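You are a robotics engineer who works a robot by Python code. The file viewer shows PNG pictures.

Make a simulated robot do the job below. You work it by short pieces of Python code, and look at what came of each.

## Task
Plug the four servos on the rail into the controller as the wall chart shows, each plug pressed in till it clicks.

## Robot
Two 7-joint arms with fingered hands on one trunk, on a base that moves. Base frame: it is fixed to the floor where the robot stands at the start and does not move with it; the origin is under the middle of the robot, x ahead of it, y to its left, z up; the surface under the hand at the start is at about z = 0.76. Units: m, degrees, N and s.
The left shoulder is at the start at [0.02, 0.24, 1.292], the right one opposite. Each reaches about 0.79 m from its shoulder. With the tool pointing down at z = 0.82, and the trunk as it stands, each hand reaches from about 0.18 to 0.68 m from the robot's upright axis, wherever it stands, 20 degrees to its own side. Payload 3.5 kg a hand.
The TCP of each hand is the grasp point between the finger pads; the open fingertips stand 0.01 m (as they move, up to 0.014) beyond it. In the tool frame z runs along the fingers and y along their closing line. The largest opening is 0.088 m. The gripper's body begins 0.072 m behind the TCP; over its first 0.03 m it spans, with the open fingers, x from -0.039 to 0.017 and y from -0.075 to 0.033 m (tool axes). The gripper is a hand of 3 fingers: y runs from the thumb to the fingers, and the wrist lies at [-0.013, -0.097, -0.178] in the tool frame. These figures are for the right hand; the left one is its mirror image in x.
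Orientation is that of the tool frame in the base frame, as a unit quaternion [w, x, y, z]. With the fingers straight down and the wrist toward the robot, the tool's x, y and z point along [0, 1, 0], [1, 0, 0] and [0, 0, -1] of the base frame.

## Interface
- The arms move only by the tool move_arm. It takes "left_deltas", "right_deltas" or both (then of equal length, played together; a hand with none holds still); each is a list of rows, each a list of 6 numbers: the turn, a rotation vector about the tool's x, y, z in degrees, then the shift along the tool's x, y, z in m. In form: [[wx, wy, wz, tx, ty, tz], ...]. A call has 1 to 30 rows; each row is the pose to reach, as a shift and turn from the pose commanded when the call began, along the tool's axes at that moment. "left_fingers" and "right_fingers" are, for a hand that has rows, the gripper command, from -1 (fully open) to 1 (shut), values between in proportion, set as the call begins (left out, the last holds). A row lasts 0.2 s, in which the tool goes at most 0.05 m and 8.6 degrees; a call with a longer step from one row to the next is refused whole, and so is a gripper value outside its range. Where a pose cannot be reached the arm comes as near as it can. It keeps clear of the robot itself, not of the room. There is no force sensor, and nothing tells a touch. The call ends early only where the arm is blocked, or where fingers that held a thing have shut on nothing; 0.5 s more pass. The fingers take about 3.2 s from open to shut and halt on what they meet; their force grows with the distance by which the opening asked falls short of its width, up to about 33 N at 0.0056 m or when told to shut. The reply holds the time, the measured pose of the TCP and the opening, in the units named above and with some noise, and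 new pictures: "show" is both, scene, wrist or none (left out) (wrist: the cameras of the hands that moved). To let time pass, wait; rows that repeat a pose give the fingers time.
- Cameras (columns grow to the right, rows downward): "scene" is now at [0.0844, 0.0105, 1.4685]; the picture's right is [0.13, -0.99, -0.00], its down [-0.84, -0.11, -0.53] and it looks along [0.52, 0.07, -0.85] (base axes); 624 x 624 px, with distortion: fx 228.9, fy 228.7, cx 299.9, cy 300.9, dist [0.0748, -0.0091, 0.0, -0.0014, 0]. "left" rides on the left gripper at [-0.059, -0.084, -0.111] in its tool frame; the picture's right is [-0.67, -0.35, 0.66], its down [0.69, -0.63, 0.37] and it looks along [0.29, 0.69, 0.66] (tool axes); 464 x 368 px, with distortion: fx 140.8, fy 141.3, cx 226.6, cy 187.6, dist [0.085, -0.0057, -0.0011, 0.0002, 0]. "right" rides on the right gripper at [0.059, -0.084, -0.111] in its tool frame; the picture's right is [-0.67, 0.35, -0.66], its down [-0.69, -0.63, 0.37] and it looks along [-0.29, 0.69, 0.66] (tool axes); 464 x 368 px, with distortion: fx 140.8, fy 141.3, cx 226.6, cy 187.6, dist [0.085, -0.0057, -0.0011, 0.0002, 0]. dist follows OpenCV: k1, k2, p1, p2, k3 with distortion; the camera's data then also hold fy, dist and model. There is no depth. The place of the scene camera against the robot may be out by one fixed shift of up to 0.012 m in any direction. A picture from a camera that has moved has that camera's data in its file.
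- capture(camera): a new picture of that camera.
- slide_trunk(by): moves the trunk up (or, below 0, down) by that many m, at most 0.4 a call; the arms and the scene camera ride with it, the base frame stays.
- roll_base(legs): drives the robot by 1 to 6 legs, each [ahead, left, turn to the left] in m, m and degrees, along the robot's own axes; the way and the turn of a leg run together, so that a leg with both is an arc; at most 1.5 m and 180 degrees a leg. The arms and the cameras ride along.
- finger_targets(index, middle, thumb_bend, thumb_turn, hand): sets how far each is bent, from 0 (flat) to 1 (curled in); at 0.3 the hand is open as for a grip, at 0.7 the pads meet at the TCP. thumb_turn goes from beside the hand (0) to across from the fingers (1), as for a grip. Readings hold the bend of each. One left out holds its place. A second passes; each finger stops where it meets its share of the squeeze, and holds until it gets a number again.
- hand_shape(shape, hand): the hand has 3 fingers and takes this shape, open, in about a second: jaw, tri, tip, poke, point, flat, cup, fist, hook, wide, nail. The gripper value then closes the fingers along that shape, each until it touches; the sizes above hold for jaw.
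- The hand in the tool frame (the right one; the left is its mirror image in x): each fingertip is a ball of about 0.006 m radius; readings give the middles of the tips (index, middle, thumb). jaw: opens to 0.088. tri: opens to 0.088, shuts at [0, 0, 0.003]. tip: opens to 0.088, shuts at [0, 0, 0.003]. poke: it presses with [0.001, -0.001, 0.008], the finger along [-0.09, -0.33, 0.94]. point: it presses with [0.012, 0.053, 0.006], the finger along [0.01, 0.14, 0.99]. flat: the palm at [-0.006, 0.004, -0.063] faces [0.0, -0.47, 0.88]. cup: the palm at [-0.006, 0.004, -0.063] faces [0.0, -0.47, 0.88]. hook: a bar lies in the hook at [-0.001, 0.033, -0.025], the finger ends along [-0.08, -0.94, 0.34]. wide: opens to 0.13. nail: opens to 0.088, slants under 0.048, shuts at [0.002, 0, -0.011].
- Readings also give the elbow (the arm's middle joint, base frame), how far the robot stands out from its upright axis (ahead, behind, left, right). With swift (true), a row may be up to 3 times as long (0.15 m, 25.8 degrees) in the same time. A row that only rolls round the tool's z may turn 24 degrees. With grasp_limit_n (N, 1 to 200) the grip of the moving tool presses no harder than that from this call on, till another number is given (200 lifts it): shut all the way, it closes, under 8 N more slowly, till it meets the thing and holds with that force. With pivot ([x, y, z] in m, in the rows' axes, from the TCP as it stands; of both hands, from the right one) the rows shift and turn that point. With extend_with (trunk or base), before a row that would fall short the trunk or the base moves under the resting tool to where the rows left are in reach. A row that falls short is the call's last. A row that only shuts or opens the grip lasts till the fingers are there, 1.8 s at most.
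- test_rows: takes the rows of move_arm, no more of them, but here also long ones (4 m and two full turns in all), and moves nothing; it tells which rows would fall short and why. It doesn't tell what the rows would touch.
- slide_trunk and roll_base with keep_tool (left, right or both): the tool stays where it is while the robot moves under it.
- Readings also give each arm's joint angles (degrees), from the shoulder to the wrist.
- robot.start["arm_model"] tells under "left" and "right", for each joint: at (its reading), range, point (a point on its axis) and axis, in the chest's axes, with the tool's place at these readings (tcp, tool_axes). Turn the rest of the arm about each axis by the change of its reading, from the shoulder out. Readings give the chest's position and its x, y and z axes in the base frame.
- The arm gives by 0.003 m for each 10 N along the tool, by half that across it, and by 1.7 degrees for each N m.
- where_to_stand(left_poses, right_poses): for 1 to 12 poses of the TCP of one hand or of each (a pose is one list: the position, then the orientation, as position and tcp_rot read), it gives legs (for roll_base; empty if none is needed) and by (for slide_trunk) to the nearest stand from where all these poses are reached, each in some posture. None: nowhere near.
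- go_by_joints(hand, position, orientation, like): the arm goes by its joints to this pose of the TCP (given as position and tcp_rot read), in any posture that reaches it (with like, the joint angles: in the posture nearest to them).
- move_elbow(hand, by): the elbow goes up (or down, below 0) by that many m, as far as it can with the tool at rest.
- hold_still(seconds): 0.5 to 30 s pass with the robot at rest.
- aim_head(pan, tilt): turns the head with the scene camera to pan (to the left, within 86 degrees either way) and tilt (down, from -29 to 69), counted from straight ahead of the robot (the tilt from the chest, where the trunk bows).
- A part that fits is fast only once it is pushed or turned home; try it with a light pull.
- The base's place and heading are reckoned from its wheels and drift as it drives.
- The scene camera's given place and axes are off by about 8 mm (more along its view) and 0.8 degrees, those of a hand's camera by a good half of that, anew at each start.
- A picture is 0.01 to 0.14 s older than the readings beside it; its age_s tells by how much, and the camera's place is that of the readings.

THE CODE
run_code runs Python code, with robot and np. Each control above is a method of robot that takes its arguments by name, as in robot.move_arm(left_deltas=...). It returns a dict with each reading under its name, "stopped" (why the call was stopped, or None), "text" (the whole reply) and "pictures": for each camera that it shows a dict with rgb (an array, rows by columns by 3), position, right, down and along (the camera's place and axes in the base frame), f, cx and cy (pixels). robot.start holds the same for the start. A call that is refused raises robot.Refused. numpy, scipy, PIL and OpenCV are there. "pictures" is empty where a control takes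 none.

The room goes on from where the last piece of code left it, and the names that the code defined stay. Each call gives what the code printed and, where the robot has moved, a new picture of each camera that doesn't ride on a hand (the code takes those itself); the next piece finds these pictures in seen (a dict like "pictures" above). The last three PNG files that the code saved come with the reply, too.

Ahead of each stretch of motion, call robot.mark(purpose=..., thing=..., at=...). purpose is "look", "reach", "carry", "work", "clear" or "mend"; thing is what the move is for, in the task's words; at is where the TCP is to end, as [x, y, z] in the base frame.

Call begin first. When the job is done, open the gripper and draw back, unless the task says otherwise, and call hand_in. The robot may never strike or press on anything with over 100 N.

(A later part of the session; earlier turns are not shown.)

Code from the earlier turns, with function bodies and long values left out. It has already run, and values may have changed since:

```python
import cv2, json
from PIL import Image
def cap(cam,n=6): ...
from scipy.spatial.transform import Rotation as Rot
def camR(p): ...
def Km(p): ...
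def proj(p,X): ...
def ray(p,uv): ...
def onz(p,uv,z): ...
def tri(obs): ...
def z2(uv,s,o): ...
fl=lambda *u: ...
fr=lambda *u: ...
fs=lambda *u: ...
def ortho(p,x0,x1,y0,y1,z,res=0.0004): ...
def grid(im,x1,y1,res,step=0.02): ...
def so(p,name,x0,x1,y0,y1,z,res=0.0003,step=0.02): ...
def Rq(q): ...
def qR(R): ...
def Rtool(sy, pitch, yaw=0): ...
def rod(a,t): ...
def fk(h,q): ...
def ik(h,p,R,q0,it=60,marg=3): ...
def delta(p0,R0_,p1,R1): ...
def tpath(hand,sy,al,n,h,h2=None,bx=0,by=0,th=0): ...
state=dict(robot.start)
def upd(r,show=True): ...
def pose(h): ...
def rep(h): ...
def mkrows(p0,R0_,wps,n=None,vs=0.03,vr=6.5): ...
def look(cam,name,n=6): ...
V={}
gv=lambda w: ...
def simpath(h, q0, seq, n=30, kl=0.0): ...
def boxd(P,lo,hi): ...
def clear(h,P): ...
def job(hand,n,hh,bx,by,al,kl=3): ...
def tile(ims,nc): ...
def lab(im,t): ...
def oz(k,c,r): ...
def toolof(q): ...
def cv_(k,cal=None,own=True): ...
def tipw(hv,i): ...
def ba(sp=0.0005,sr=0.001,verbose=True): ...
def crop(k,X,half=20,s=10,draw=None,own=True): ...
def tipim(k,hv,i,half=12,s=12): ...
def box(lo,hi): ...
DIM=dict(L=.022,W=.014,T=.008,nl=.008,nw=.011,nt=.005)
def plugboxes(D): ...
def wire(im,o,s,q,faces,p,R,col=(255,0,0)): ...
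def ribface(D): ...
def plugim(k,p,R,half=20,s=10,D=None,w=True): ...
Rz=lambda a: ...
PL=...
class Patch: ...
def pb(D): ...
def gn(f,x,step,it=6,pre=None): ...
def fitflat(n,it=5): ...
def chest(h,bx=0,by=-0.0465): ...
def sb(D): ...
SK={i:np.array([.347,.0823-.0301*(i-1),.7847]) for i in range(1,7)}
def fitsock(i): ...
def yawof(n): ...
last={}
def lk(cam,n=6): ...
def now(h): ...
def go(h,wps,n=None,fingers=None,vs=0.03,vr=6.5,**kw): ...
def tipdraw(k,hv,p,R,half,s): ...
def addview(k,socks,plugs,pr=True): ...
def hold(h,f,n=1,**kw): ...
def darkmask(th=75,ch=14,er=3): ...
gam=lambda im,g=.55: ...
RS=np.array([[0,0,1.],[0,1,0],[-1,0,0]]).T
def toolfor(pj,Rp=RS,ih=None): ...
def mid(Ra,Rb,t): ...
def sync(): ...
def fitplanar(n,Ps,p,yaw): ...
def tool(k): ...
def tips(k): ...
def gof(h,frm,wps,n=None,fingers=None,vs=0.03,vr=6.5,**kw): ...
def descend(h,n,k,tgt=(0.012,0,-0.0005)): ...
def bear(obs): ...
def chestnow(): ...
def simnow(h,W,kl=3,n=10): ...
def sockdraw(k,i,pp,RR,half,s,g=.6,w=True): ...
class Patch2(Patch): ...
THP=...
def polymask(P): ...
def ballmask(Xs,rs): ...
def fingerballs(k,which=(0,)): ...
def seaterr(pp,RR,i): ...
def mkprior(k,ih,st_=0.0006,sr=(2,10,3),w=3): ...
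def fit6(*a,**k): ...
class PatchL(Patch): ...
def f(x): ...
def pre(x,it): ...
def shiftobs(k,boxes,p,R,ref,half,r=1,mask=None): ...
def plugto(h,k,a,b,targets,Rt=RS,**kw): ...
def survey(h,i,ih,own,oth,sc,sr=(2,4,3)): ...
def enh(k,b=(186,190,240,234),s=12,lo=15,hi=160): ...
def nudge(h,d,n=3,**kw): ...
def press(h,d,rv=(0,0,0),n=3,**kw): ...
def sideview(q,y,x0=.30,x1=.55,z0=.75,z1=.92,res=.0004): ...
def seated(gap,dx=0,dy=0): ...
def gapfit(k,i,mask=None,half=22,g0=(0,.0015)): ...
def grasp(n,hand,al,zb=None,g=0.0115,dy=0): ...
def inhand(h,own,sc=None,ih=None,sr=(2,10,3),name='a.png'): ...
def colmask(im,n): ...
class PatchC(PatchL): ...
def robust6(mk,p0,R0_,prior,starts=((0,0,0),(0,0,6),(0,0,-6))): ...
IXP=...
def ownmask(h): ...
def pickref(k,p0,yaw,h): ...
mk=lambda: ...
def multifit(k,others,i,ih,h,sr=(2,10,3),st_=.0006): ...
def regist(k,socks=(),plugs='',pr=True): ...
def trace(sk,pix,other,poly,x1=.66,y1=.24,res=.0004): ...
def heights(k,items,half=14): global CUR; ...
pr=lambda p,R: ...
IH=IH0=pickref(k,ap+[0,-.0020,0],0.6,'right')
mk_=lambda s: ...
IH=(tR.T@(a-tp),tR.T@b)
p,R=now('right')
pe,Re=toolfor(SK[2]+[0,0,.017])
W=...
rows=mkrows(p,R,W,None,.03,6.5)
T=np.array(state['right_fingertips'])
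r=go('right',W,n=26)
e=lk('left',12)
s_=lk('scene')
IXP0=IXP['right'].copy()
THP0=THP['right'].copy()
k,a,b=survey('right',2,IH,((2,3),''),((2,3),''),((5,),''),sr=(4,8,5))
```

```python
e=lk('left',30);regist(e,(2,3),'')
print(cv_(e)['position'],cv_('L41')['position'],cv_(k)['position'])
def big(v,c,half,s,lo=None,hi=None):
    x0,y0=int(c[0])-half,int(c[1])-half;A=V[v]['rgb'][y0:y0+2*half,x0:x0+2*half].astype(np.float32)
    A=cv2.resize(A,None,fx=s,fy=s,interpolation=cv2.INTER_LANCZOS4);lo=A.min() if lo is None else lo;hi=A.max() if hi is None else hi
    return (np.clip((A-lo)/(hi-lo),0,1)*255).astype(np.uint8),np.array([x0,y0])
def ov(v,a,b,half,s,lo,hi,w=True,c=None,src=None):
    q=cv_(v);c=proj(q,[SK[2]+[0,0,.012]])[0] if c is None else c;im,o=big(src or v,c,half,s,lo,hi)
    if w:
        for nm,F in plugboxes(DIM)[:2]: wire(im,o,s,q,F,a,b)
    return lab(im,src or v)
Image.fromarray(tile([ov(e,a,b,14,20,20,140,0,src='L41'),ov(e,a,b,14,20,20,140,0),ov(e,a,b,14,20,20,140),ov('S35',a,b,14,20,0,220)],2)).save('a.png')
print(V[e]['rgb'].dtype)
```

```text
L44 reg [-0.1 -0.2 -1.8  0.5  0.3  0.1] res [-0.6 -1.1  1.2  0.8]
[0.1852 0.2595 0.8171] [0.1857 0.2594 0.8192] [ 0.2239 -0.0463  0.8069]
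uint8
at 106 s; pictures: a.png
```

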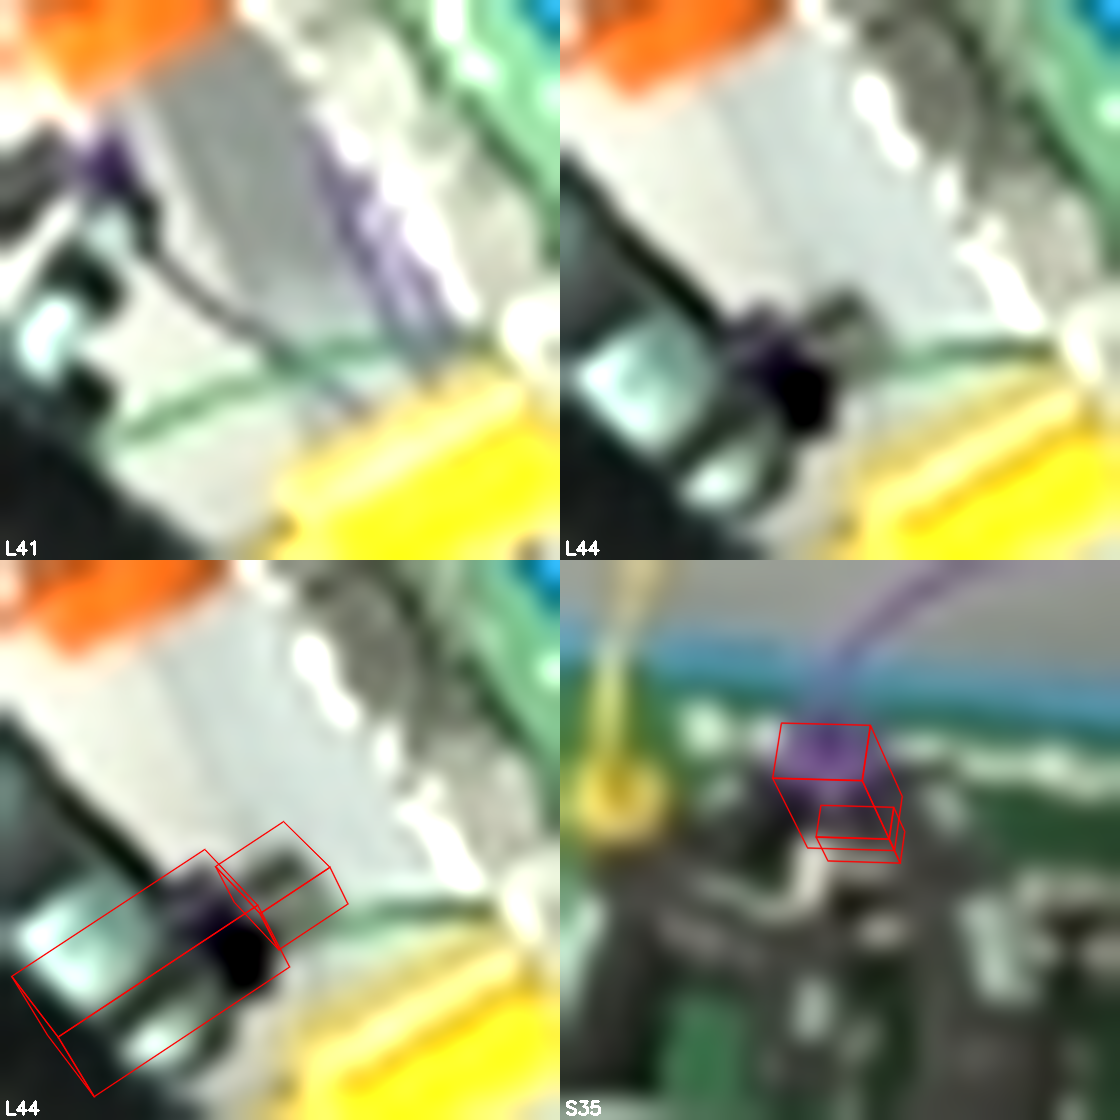

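```python
a=SK[2]+[.0033,-.0005,.0188];b=Rot.from_rotvec(np.radians([-5,-1.5,1])).as_matrix()@RS;print(seaterr(a,b,2))
robot.mark(purpose='carry',thing='WRIST servo plug',at=toolfor(SK[2]+[0,0,.0095])[0].tolist())
r,IH=plugto('right',k,a,b,[SK[2]+[0,0,.0098]],n=3)
k,a,b=survey('right',2,IH,((2,3),''),((2,3),''),((5,),''),sr=(3,5,4))
e=last['left']
Image.fromarray(tile([ov(e,a,b,14,20,20,160,0),ov(e,a,b,14,20,20,160),ov(k,a,b,28,10,10,140,0),ov(k,a,b,28,10,10,140)],2)).save('b.png')
```

```text
('nose tip mm', array([ 3.52, -1.2 , 10.83]), 'junction', array([ 3.3, -0.5, 18.8]), 'rot', array([-5. , -1.5,  1. ]))
right 3 rows; at [0.3396 0.0517 0.8085] err mm [-2.5366 -0.8495  0.0843] deg [ 0.0285 -0.1775 -0.1753]
right position=[0.3405, 0.0529, 0.8057] tcp_rot=[0.557, -0.028, 0.829, 0.024] finger_gap=0.007 bend=[0.66, 1.0, 0.67, 1.0] fingertips=[[0.0007, 0.0092, 0.0026], [-0.0068, -0.0019, -0.05], [0.0024, -0.0103, 0.0035]] joint angles=[10.2, 11.7, -65.2, 98.9, -34.2, -35.1, -10.1] elbow=[0.08, -0.3202, 0.9093] chest [-0.0076, -0.0449, 1.2115] t 107.5
R46 reg [-0.1 -0.   0.3  0.4 -0.1  0. ] res [ 1.7  0.5 -1.  -0.4]
S36 reg [ 0.1 -0.1  0.  -0.2 -0.1 -0.1] res [ 0.1 -0. ]
L45 reg [-0.2 -0.1 -0.8  0.   0.2 -0.1] res [ 2.6 -1.6 -1.9  1.2]
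unchanged grip: nose tip mm [-2.58 -0.85  2.11] junction [-2.6  -0.86 10.11] rot [ 0.  -0.2 -0.2]
1 nose tip mm [-2.05 -2.72  2.67] junction [-2.28 -2.14 10.64] rot [-4.1 -1.7 -3. ]
2 nose tip mm [ 1.68 -0.21  2.68] junction [ 0.52 -0.25 10.59] rot [ 0.6 -8.3 -4.5]
3 nose tip mm [ 1.79 -0.13  2.75] junction [ 0.6  -0.1  10.66] rot [-0.1 -8.6 -1.1]
at 108 s; pictures: scene, a.png, b.png
```

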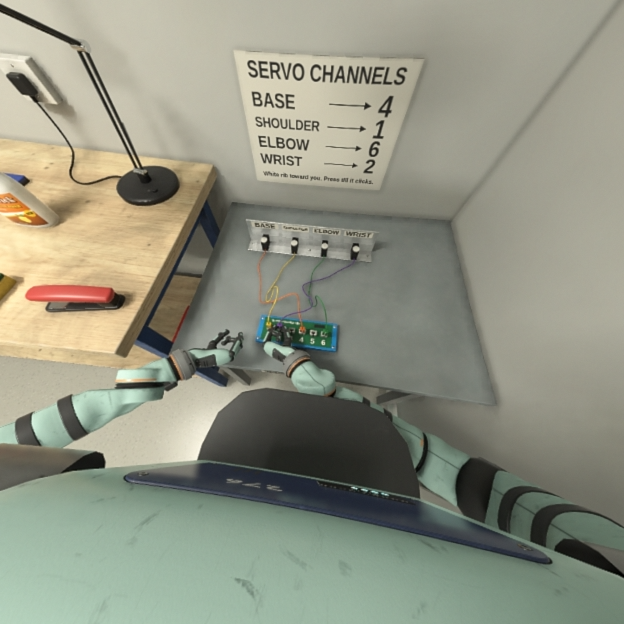

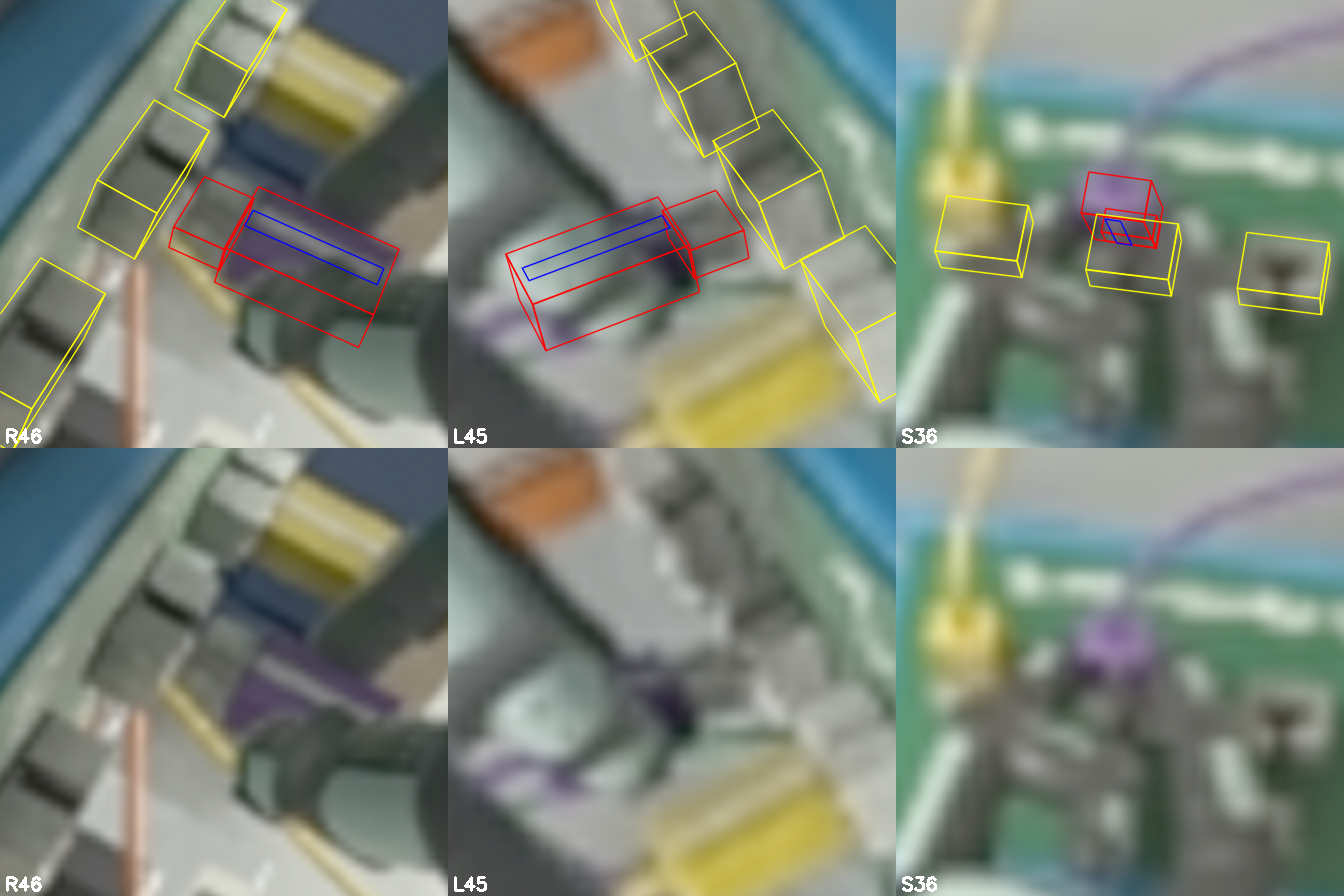

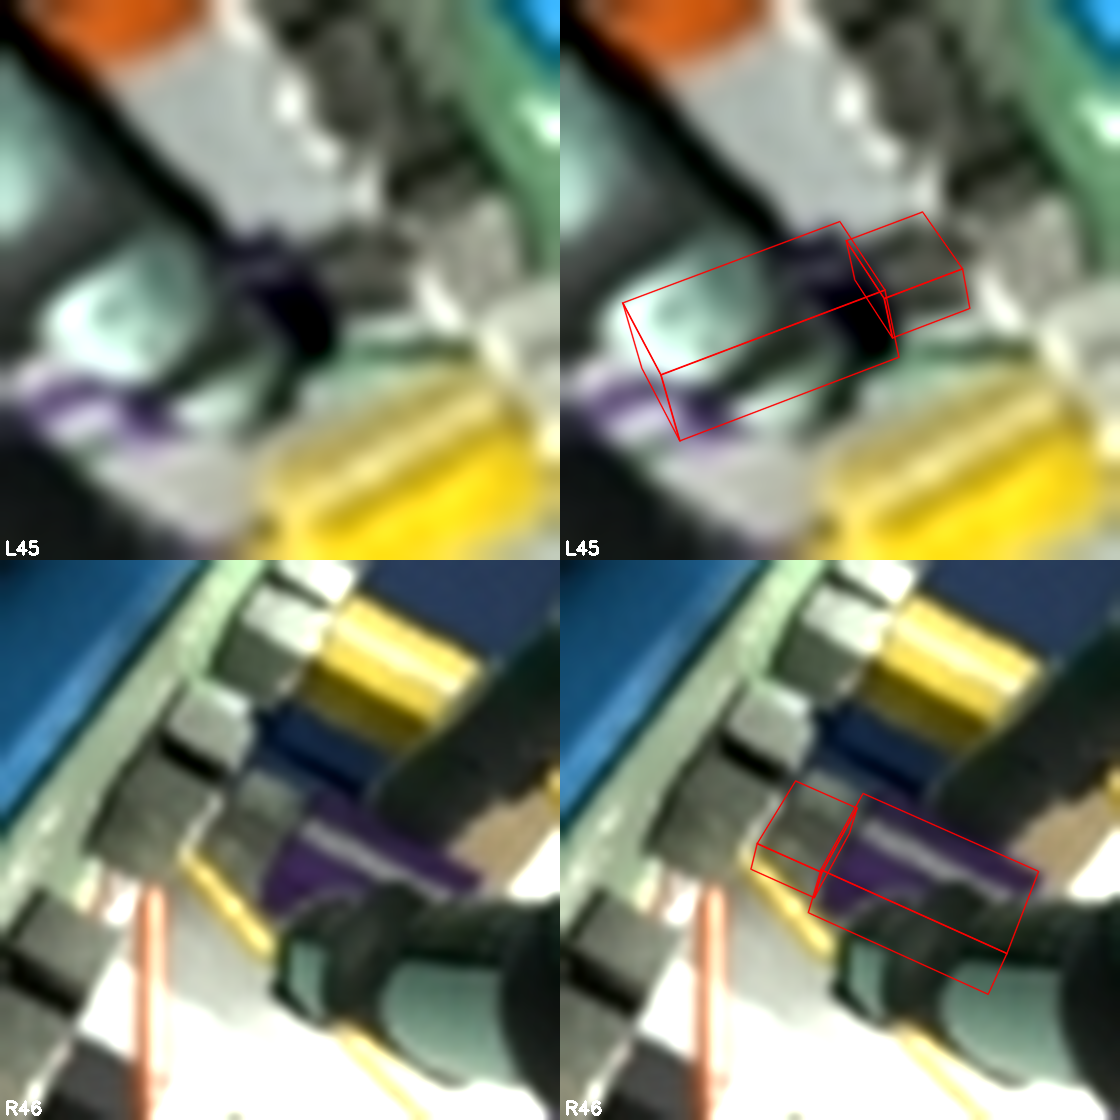

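```python
k=lk('right',30);e=lk('left',30);s_=lk('scene',20)
regist(k,(2,3,5),'');regist(e,(2,3),'');regist(s_,(3,5),'');regist('R45',(2,3,5),'')
print(tool(k)[0],tool('R45')[0])
def freefit(k,e,s_,a,b,sr=(4,8,6),st_=.003,use=(0,1,2)):
    tp,tR=tool(k);ih=(tR.T@(a-tp),tR.T@b);c=a+b@[.007,0,0]
    mk=lambda:[x for j,x in enumerate([PatchC(k,c,22,mask=ownmask('right')),PatchC(e,c,16,mask=fingerballs(k,(0,)),sp=3),PatchC(s_,c,9,mask=fingerballs(k,(0,2)),sp=3)]) if j in use]
    return robust6(mk,a,b,mkprior(k,ih,sr=sr,st_=st_),starts=((0,0,0),))[:2]
for ry in(0,-4,-8):
  for use in((0,1),(0,2),(0,1,2)):
    a1,b1=freefit(k,e,s_,SK[2]+[.0004,-.0002,.0105],Rot.from_rotvec(np.radians([0,ry,0])).as_matrix()@RS,use=use);print(ry,use,*seaterr(a1,b1,2))
Image.fromarray(tile([enh('R45',lo=10,hi=120),enh(k,lo=10,hi=120)],2)).save('a.png')
c=proj(cv_(s_),[SK[2]+[0,0,.03]])[0]
Image.fromarray(tile([ov('S35',a1,b1,14,20,0,220,0,c),ov(s_,a1,b1,14,20,0,220,0,c),ov(s_,SK[2]+[0,0,.0105],RS,14,20,0,220,1,c),ov(s_,SK[1]+[0,0,.0007],RS,14,20,0,220,1,c)],2)).save('b.png')
```

```text
R47 reg [ 1.   1.2  0.2 -0.5 -0.1  0. ] res [  0.4   1.2 -12.3  -3.9   0.5   0.2]
L46 reg [-0.3 -0.  -0.7  0.   0.2 -0.1] res [ 3.8 -0.6 -2.3  0.5]
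S37 reg [ 0.1 -0.3 -0.1 -0.4 -0.1 -0.1] res [ 0.8  0.  -0.6 -0.1]
R45 reg [ 0.5 -0.7  0.1  1.2 -0.1 -0.5] res [ 0.9  2.2 -0.2 -0.4 -0.3 -0.2]
[0.3406 0.0529 0.8085] [0.345  0.053  0.8172]
0 (0, 1) nose tip mm [ 1.45 -0.17  2.32] junction [ 0.8   0.24 10.29] rot [-2.8 -4.8 -4.1]
0 (0, 2) nose tip mm [-1.69 -2.1   1.81] junction [-1.54 -1.32  9.77] rot [-5.7  0.7 -8.4]
0 (0, 1, 2) nose tip mm [ 1.31 -0.02  2.37] junction [ 0.7   0.23 10.34] rot [-1.5 -4.5 -7. ]
-4 (0, 1) nose tip mm [1.87 0.11 2.7 ] junction [ 0.66  0.19 10.61] rot [-0.3 -8.7 -2.9]
-4 (0, 2) nose tip mm [ 0.2  -0.95  2.48] junction [-0.39 -0.56 10.44] rot [-2.6 -4.4 -4.5]
-4 (0, 1, 2) nose tip mm [1.83 0.49 2.48] junction [ 0.74  0.41 10.4 ] rot [ 0.8 -7.8 -4.3]
-8 (0, 1) nose tip mm [1.7  0.31 2.57] junction [ 0.56  0.25 10.48] rot [ 0.7 -8.2 -3.5]
-8 (0, 2) nose tip mm [-2.01 -2.15  2.36] junction [-1.99 -1.47 10.34] rot [-4.9 -0.1 -4.7]
-8 (0, 1, 2) nose tip mm [2.23 0.56 2.66] junction [ 1.01  0.44 10.56] rot [ 1.4 -8.7 -7.5]
at 108 s; pictures: a.png, b.png
```

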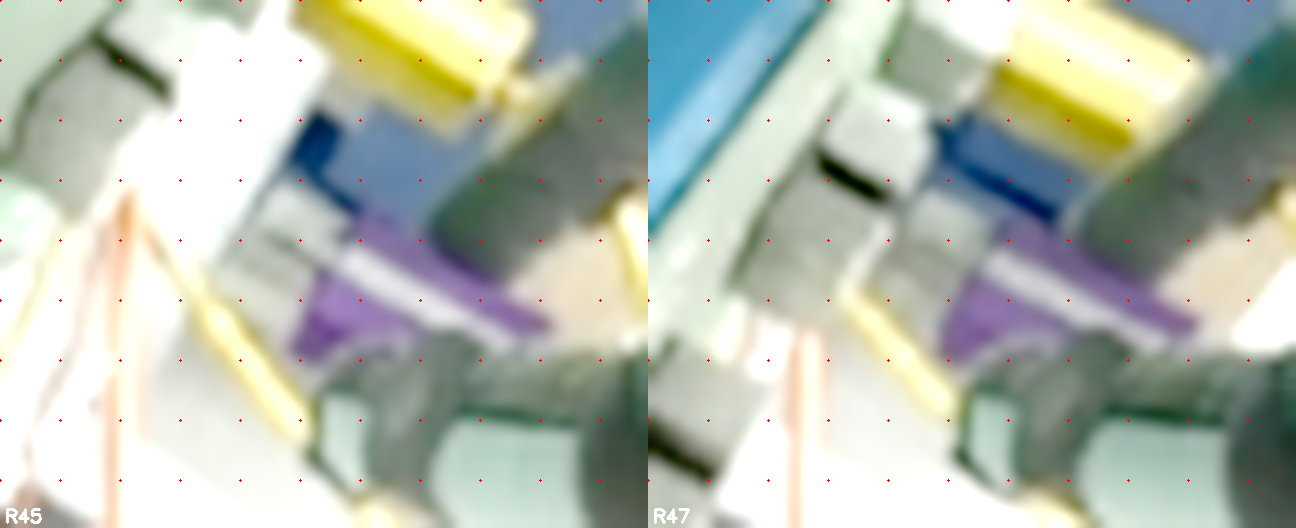

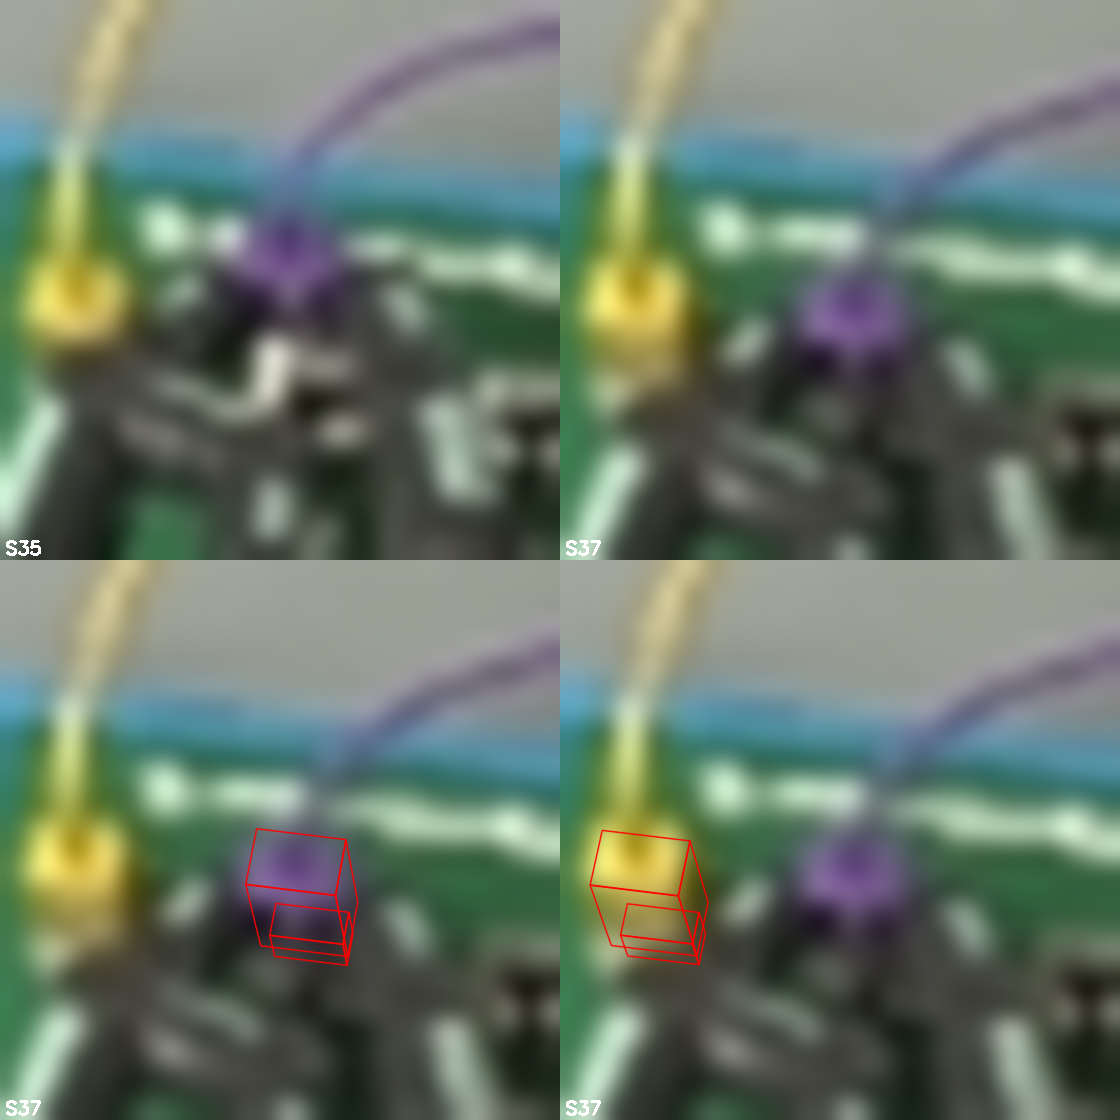

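```python
tp,tR=tool(k);t=tips(k);d=t[0]-t[1];print('tip line',d/np.linalg.norm(d))
def rollscan(k,a0,b0,mask,fixp=False):
    tp,tR=tool(k);out=[]
    for ro in(-12,-8,-4,0,4,8):
        R1=b0@Rot.from_euler('x',ro,degrees=True).as_matrix();ih=(tR.T@(a0-tp),tR.T@R1)
        P=PatchC(k,a0+b0@[.007,0,0],22,mask=mask);P.near(pb(DIM),a0,b0)
        a1,b1=fit6([P],a0,R1,14,prior=mkprior(k,ih,sr=(.1,2,8),st_=.001))
        r=P.res(pb(DIM),a1,b1);out.append(np.sum(np.sqrt(1+(r/2.5)**2)))
    print(k,(np.array(out)-min(out)).round(1))
m0=lambda s:polymask(THP0)(s)*polymask(IXP0)(s)
t2=tool('R42');rollscan('R42',t2[0]+t2[1]@IH0[0],t2[1]@IH0[1],lambda s:polymask(THP0+[.5,-.3])(s)*polymask(IXP0+[-1,-2.5])(s))
rollscan('R41',*PL['p'],fingerballs('R41',(0,2)))
rollscan('R43',np.array([.453,-.1521,.7987]),Rot.from_euler('xyz',[0,0,-6.5],degrees=True).as_matrix(),mk_)
regist(k,(2,5),'')
rollscan(k,SK[2]+[.0007,.0002,.0105],Rot.from_rotvec(np.radians([0,-6,0])).as_matrix()@RS,ownmask('right'))
rollscan('R45',SK[2]+[.0036,-.0006,.0187],Rot.from_rotvec(np.radians([-4,-6,0])).as_matrix()@RS,ownmask('right'))
```

```text
tip line [-0.0814  0.9914  0.1028]
R42 [ 3.6  8.2  2.1  0.  25.3 55.6]
R41 [24.9 17.5  0.   7.8 13.1 12.4]
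R43 [ 0.   4.1 13.  25.3 21.  13.8]
R47 reg [ 1.   1.1  0.2  0.2 -0.1  0. ] res [ 0.   0.3 -0.  -0.1]
R47 [ 0.4  0.   2.7  4.5  7.6 14.5]
R45 [ 9.6 11.2  0.   9.9  5.1 16.2]
at 108 s; pictures: none, as the robot has not moved
```

```python
a=SK[2]+[.0007,.0002,.0104];b=Rot.from_rotvec(np.radians([0,-6,-1])).as_matrix()@RS
r,IH=plugto('right',k,a,b,[SK[2]+[0,0,.0088]],n=2)
def sv2(a,b):
    global k,e,s_
    k=lk('right',24);e=lk('left',24);s_=lk('scene',16)
    regist(k,(2,5),'');regist(e,(2,3),'');regist(s_,(5,),'');out=[]
    for ry in(4,0,-4):
        a1,b1=freefit(k,e,s_,a,Rot.from_rotvec(np.radians([0,ry,0])).as_matrix()@b,sr=(2,8,6));print(ry,*seaterr(a1,b1,2));out.append((a1,b1))
    a1,b1=out[1];c=proj(cv_(s_),[SK[2]+[0,0,.03]])[0]
    Image.fromarray(tile([x for w in(0,1) for x in(ov(e,a1,b1,14,16,20,160,w),ov(k,a1,b1,28,8,10,140,w),ov(s_,a1,b1,14,16,0,220,w,c))],3)).save('a.png')
    return a1,b1
a,b=sv2(SK[2]+[0,0,.009],RS)
```

```text
right 2 rows; at [0.3414 0.0519 0.8053] err mm [-0.0122 -0.6316 -2.3818] deg [-0.0958 -0.0089 -0.0507]
right position=[0.3419, 0.0521, 0.806] tcp_rot=[0.514, -0.034, 0.857, 0.029] finger_gap=0.007 bend=[0.66, 1.0, 0.67, 1.0] fingertips=[[0.0007, 0.0092, 0.0026], [-0.0068, -0.0019, -0.05], [0.0024, -0.0103, 0.0035]] joint angles=[14.0, 13.5, -66.2, 101.4, -20.4, -39.7, -12.6] elbow=[0.1002, -0.3303, 0.9178] chest [-0.0074, -0.0451, 1.2115] t 108.5
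R48 reg [ 0.5  0.3  0.3  4.5 -0.1 -0.2] res [ 2.8  1.1 -0.5 -0.4]
L47 reg [-0.1  0.2 -0.9  0.1  0.3 -0.1] res [ 5.9 -0.1 -2.  -0. ]
S38 reg [ 0.2 -0.1  0.1 -0.2 -0.2 -0.1] res [ 0.1 -0.1]
4 nose tip mm [0.5  0.59 0.5 ] junction [0.37 0.55 8.5 ] rot [ 0.3 -0.9  1.2]
0 nose tip mm [0.48 0.65 0.63] junction [0.34 0.56 8.63] rot [ 0.6 -0.9  0.8]
-4 nose tip mm [0.93 0.94 0.62] junction [0.34 0.61 8.59] rot [ 2.3 -4.2  2.7]
at 108 s; pictures: scene, a.png
```

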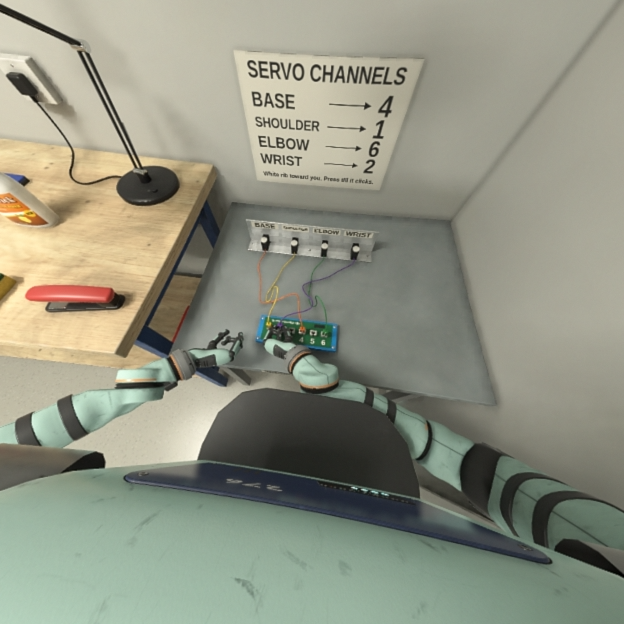

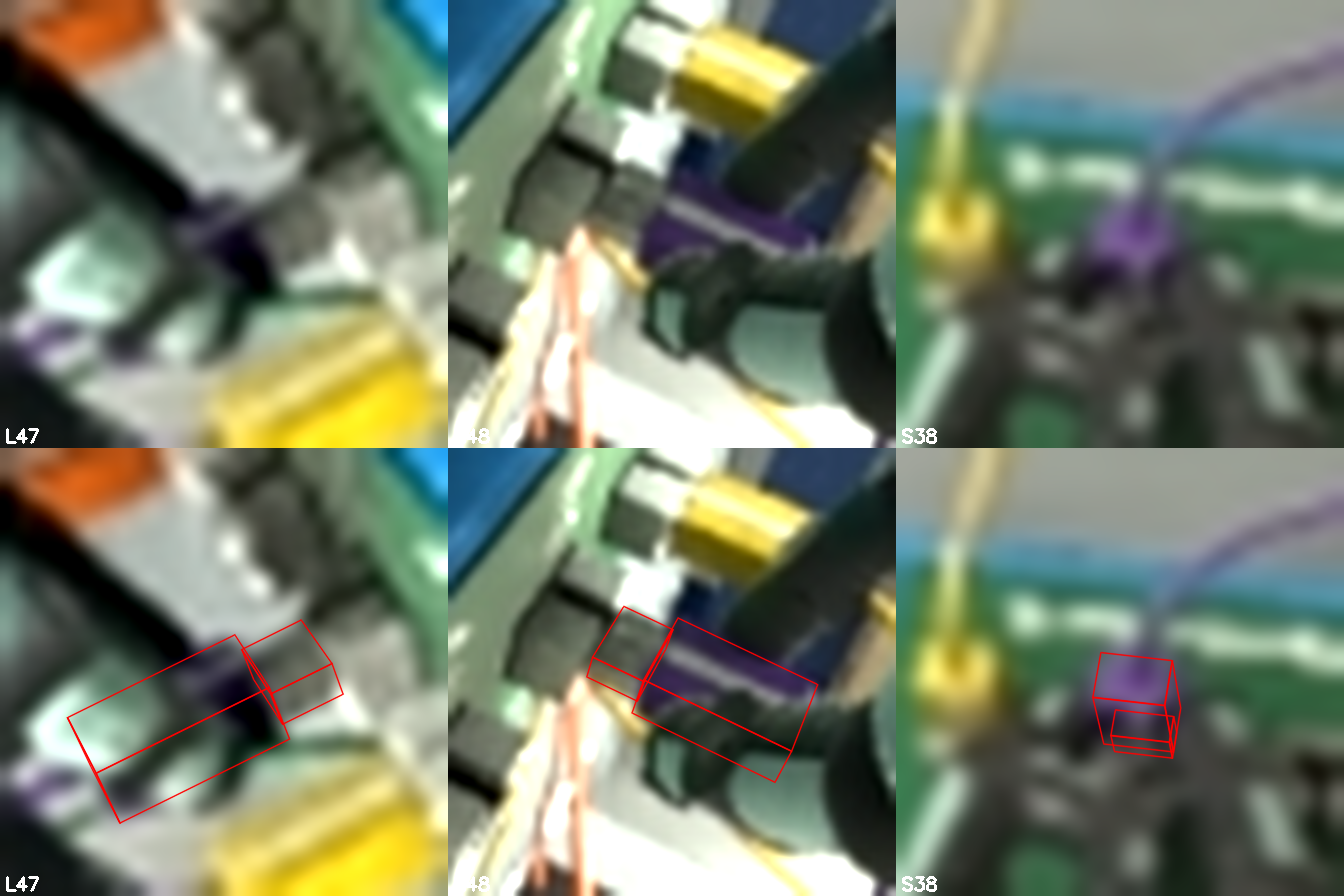

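```python
robot.mark(purpose='work',thing='WRIST servo plug',at=toolfor(SK[2])[0].tolist())
kA=k;tA=tips(k);aA=a.copy()
r=press('right',[-.0003,-.0008,-.006],(2.0,0,0))
print(r['stopped'])
k=lk('right',24);e=lk('left',24);regist(k,(2,5),'');regist(e,(3,),'')
Image.fromarray(tile([ov(v,a,b,h_,s,lo,hi,0) for v,h_,s,lo,hi in((kA,28,10,10,140),(k,28,10,10,140),('L47',14,20,20,160),(e,14,20,20,160))],2)).save('b.png')
```

```text
right 3 rows; at [0.343  0.0505 0.8028] err mm [ 1.9346 -0.4989  3.4677] deg [0.1943 0.0321 0.2223]
right position=[0.3431, 0.0522, 0.8022] tcp_rot=[0.514, -0.025, 0.856, 0.045] finger_gap=0.0075 bend=[0.66, 1.0, 0.67, 1.0] fingertips=[[0.0007, 0.0092, 0.0026], [-0.0068, -0.0019, -0.05], [0.0015, -0.0101, 0.0014]] joint angles=[13.0, 13.7, -65.4, 100.2, -23.4, -35.7, -11.2] elbow=[0.0936, -0.3296, 0.9145] chest [-0.0078, -0.0452, 1.2115] t 109.5
None
R49 reg [-0.1  1.2 -0.8  3.3  0.2  0.1] res [ 5.8  0.6 -0.7 -0.4]
L48 reg [-0.5 -0.3  0.1 -0.1 -0.  -0.3] res [-0.1 -0.1]
at 109 s; pictures: scene, b.png
```

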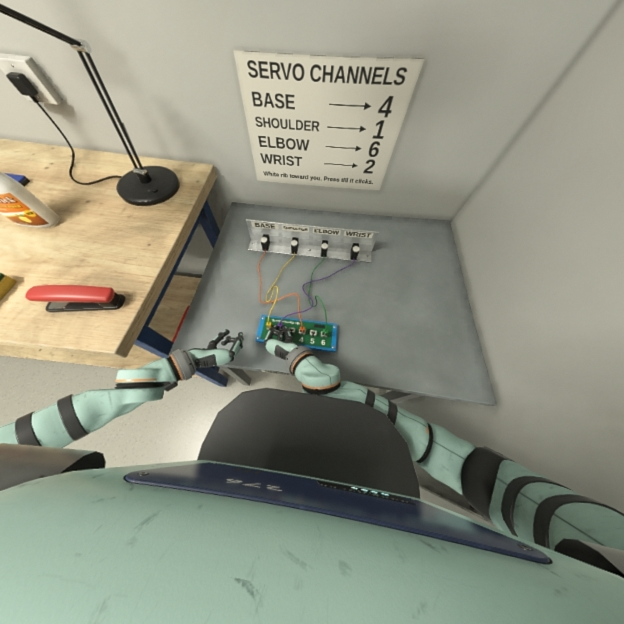

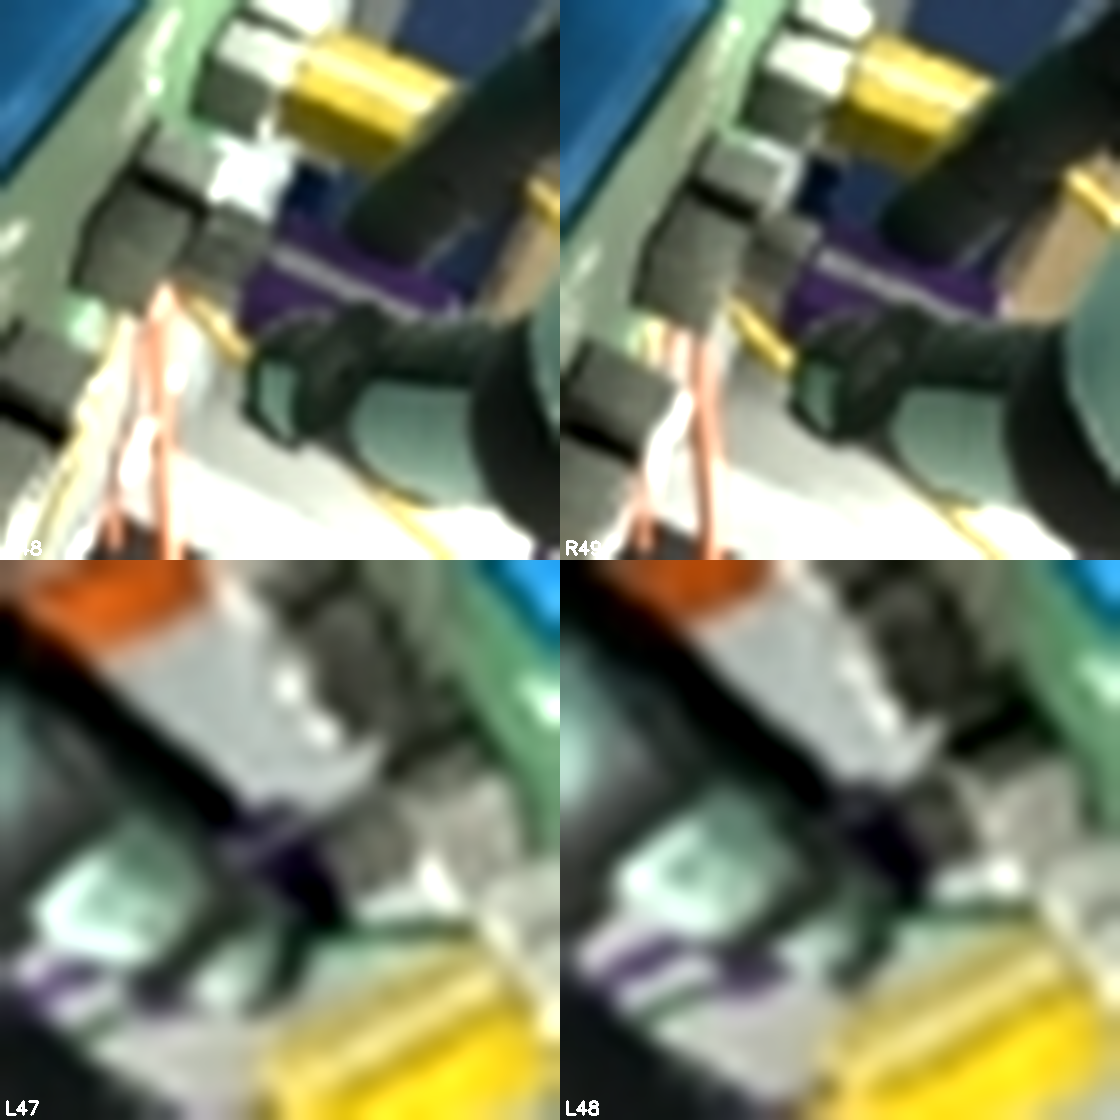

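```python
s_=lk('scene',16);regist(s_,(5,),'');regist(e,(2,3),'')
for rx,ry in((0,0),(-3,4),(-3,-4)):
    a1,b1=freefit(k,e,s_,SK[2]+[0,0,.0068],Rot.from_rotvec(np.radians([rx,ry,0])).as_matrix()@RS,sr=(2,8,6));print(rx,ry,*seaterr(a1,b1,2))
    if rx==0:a,b=a1,b1
c=proj(cv_(s_),[SK[2]+[0,0,.03]])[0]
Image.fromarray(tile([x for w in(0,1) for x in(ov(e,a,b,14,16,10,160,w),ov(k,a,b,28,8,10,110,w),ov(s_,a,b,14,16,0,220,w,c))],3)).save('a.png')
Image.fromarray(tile([enh(kA,lo=10,hi=110),enh(k,lo=10,hi=110)],2)).save('b.png')
```

```text
S39 reg [ 0.1 -0.1  0.  -0.1 -0.2 -0.1] res [ 0. -0.]
L48 reg [-0.3  0.1 -0.6  0.1  0.2 -0.2] res [ 5.3  0.  -3.  -0.1]
0 0 nose tip mm [ 1.4   0.34 -1.57] junction [1.11 0.13 6.42] rot [ 1.5 -2.1 -1.5]
-3 4 nose tip mm [ 1.41  0.42 -1.5 ] junction [1.11 0.22 6.49] rot [ 1.4 -2.2 -0.6]
-3 -4 nose tip mm [ 1.31  0.2  -1.58] junction [0.99 0.06 6.41] rot [ 1.  -2.3  0.4]
at 109 s; pictures: a.png, b.png
```

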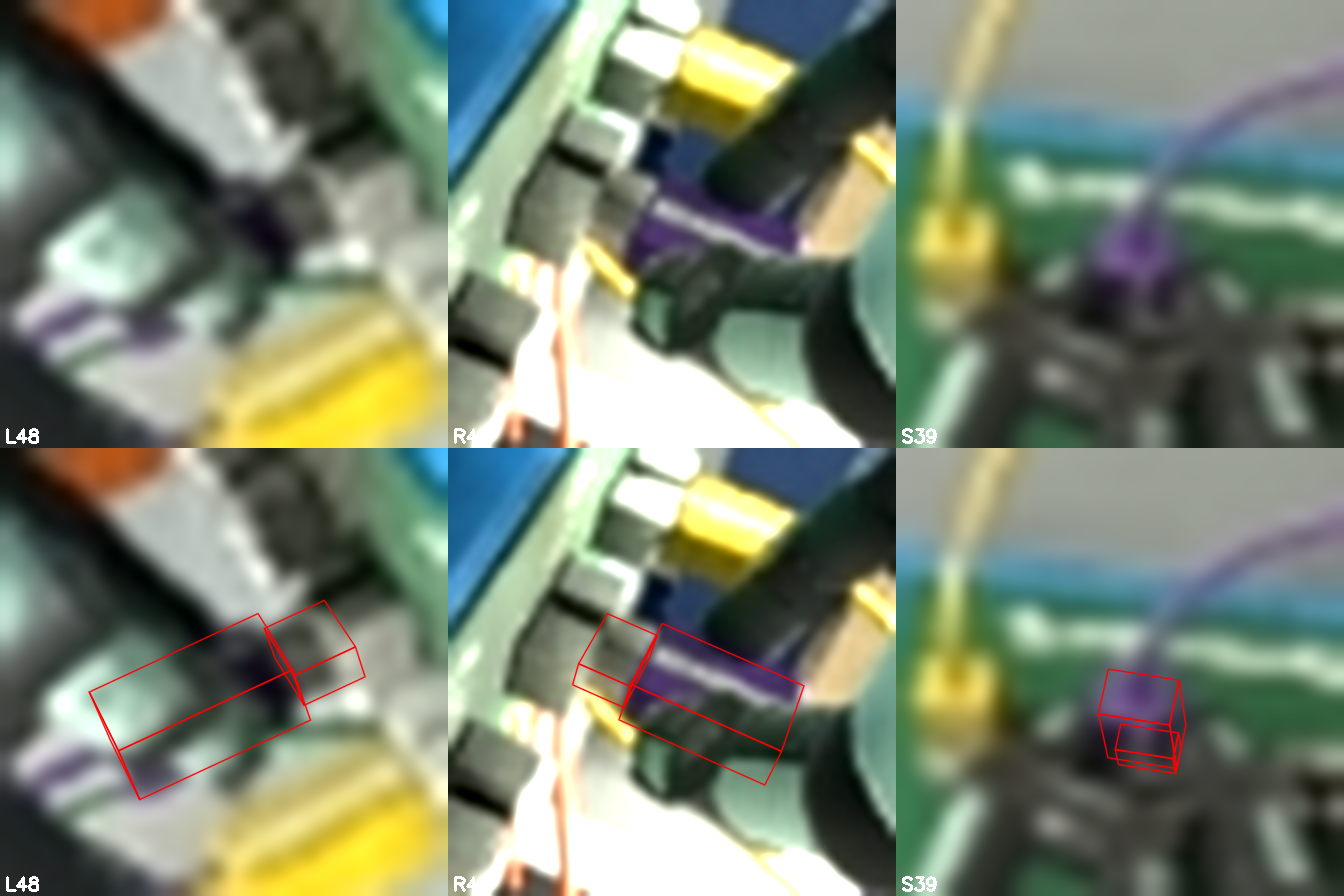

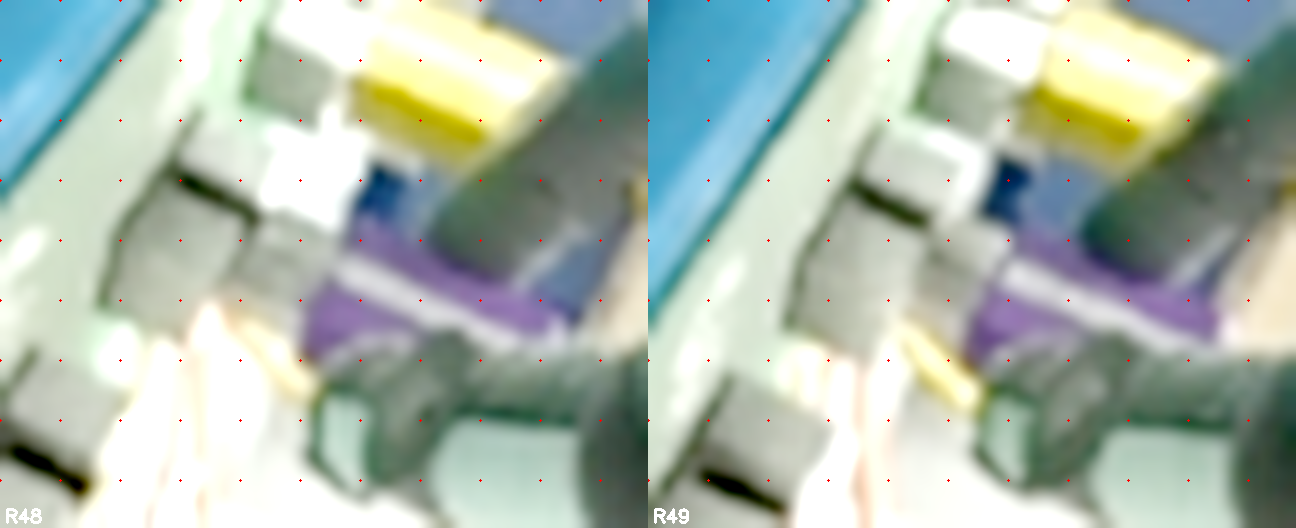

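```python
def step(d,rv,z0,n=3):
    global k,e,s_,a,b,kA
    kA=k;r=press('right',d,rv,n);print(r['stopped'])
    k=lk('right',24);e=lk('left',24);s_=lk('scene',16);regist(k,(2,5),'');regist(e,(2,3),'');regist(s_,(5,),'')
    best=[]
    for z in z0:
        a1,b1=freefit(k,e,s_,SK[2]+[0,0,z],RS,sr=(2,8,6));print(z,*seaterr(a1,b1,2));best.append((a1,b1))
    a,b=best[0];c=proj(cv_(s_),[SK[2]+[0,0,.03]])[0]
    Image.fromarray(tile([x for w in(0,1) for x in(ov(e,a,b,14,16,10,160,w),ov(k,a,b,28,8,10,110,w),ov(s_,a,b,14,16,0,220,w,c))],3)).save('a.png')
    Image.fromarray(tile([enh(kA,lo=10,hi=110),enh(k,lo=10,hi=110)],2)).save('b.png')
step([-.0007,-.0003,-.0045],(0,0,0),(.004,.006,.002))
```

```text
right 3 rows; at [0.3411 0.0511 0.8006] err mm [-1.1907  0.918   2.3536] deg [ 0.1719 -0.0823 -0.1305]
right position=[0.341, 0.052, 0.799] tcp_rot=[0.513, -0.025, 0.857, 0.047] finger_gap=0.0079 bend=[0.66, 1.0, 0.67, 1.0] fingertips=[[0.0002, 0.0094, 0.003], [-0.0068, -0.0019, -0.05], [0.0, -0.01, 0.0027]] joint angles=[12.5, 13.5, -65.2, 99.7, -24.5, -34.9, -10.9] elbow=[0.0922, -0.3297, 0.9166] chest [-0.0074, -0.0448, 1.212] t 110.6
None
R50 reg [-0.2  0.5 -1.2  1.   0.2  0.1] res [ 0.8  0.3 -0.4 -0.2]
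L49 reg [ 0.6  1.  -1.1  0.3  0.2  0.4] res [ 2.4  0.5 -0.9 -0.4]
S40 reg [ 0.1 -0.2  0.  -0.2 -0.2 -0.1] res [ 0.1 -0. ]
0.004 nose tip mm [ 0.25 -0.08 -3.28] junction [-0.2   0.03  4.7 ] rot [-0.8 -3.3 -0.4]
0.006 nose tip mm [ 0.41  0.48 -3.41] junction [-0.06  0.35  4.57] rot [ 1.  -3.3 -0.5]
0.002 nose tip mm [ 0.44  0.27 -3.4 ] junction [-0.03  0.29  4.59] rot [-0.1 -3.4 -0.3]
at 111 s; pictures: scene, a.png, b.png
```

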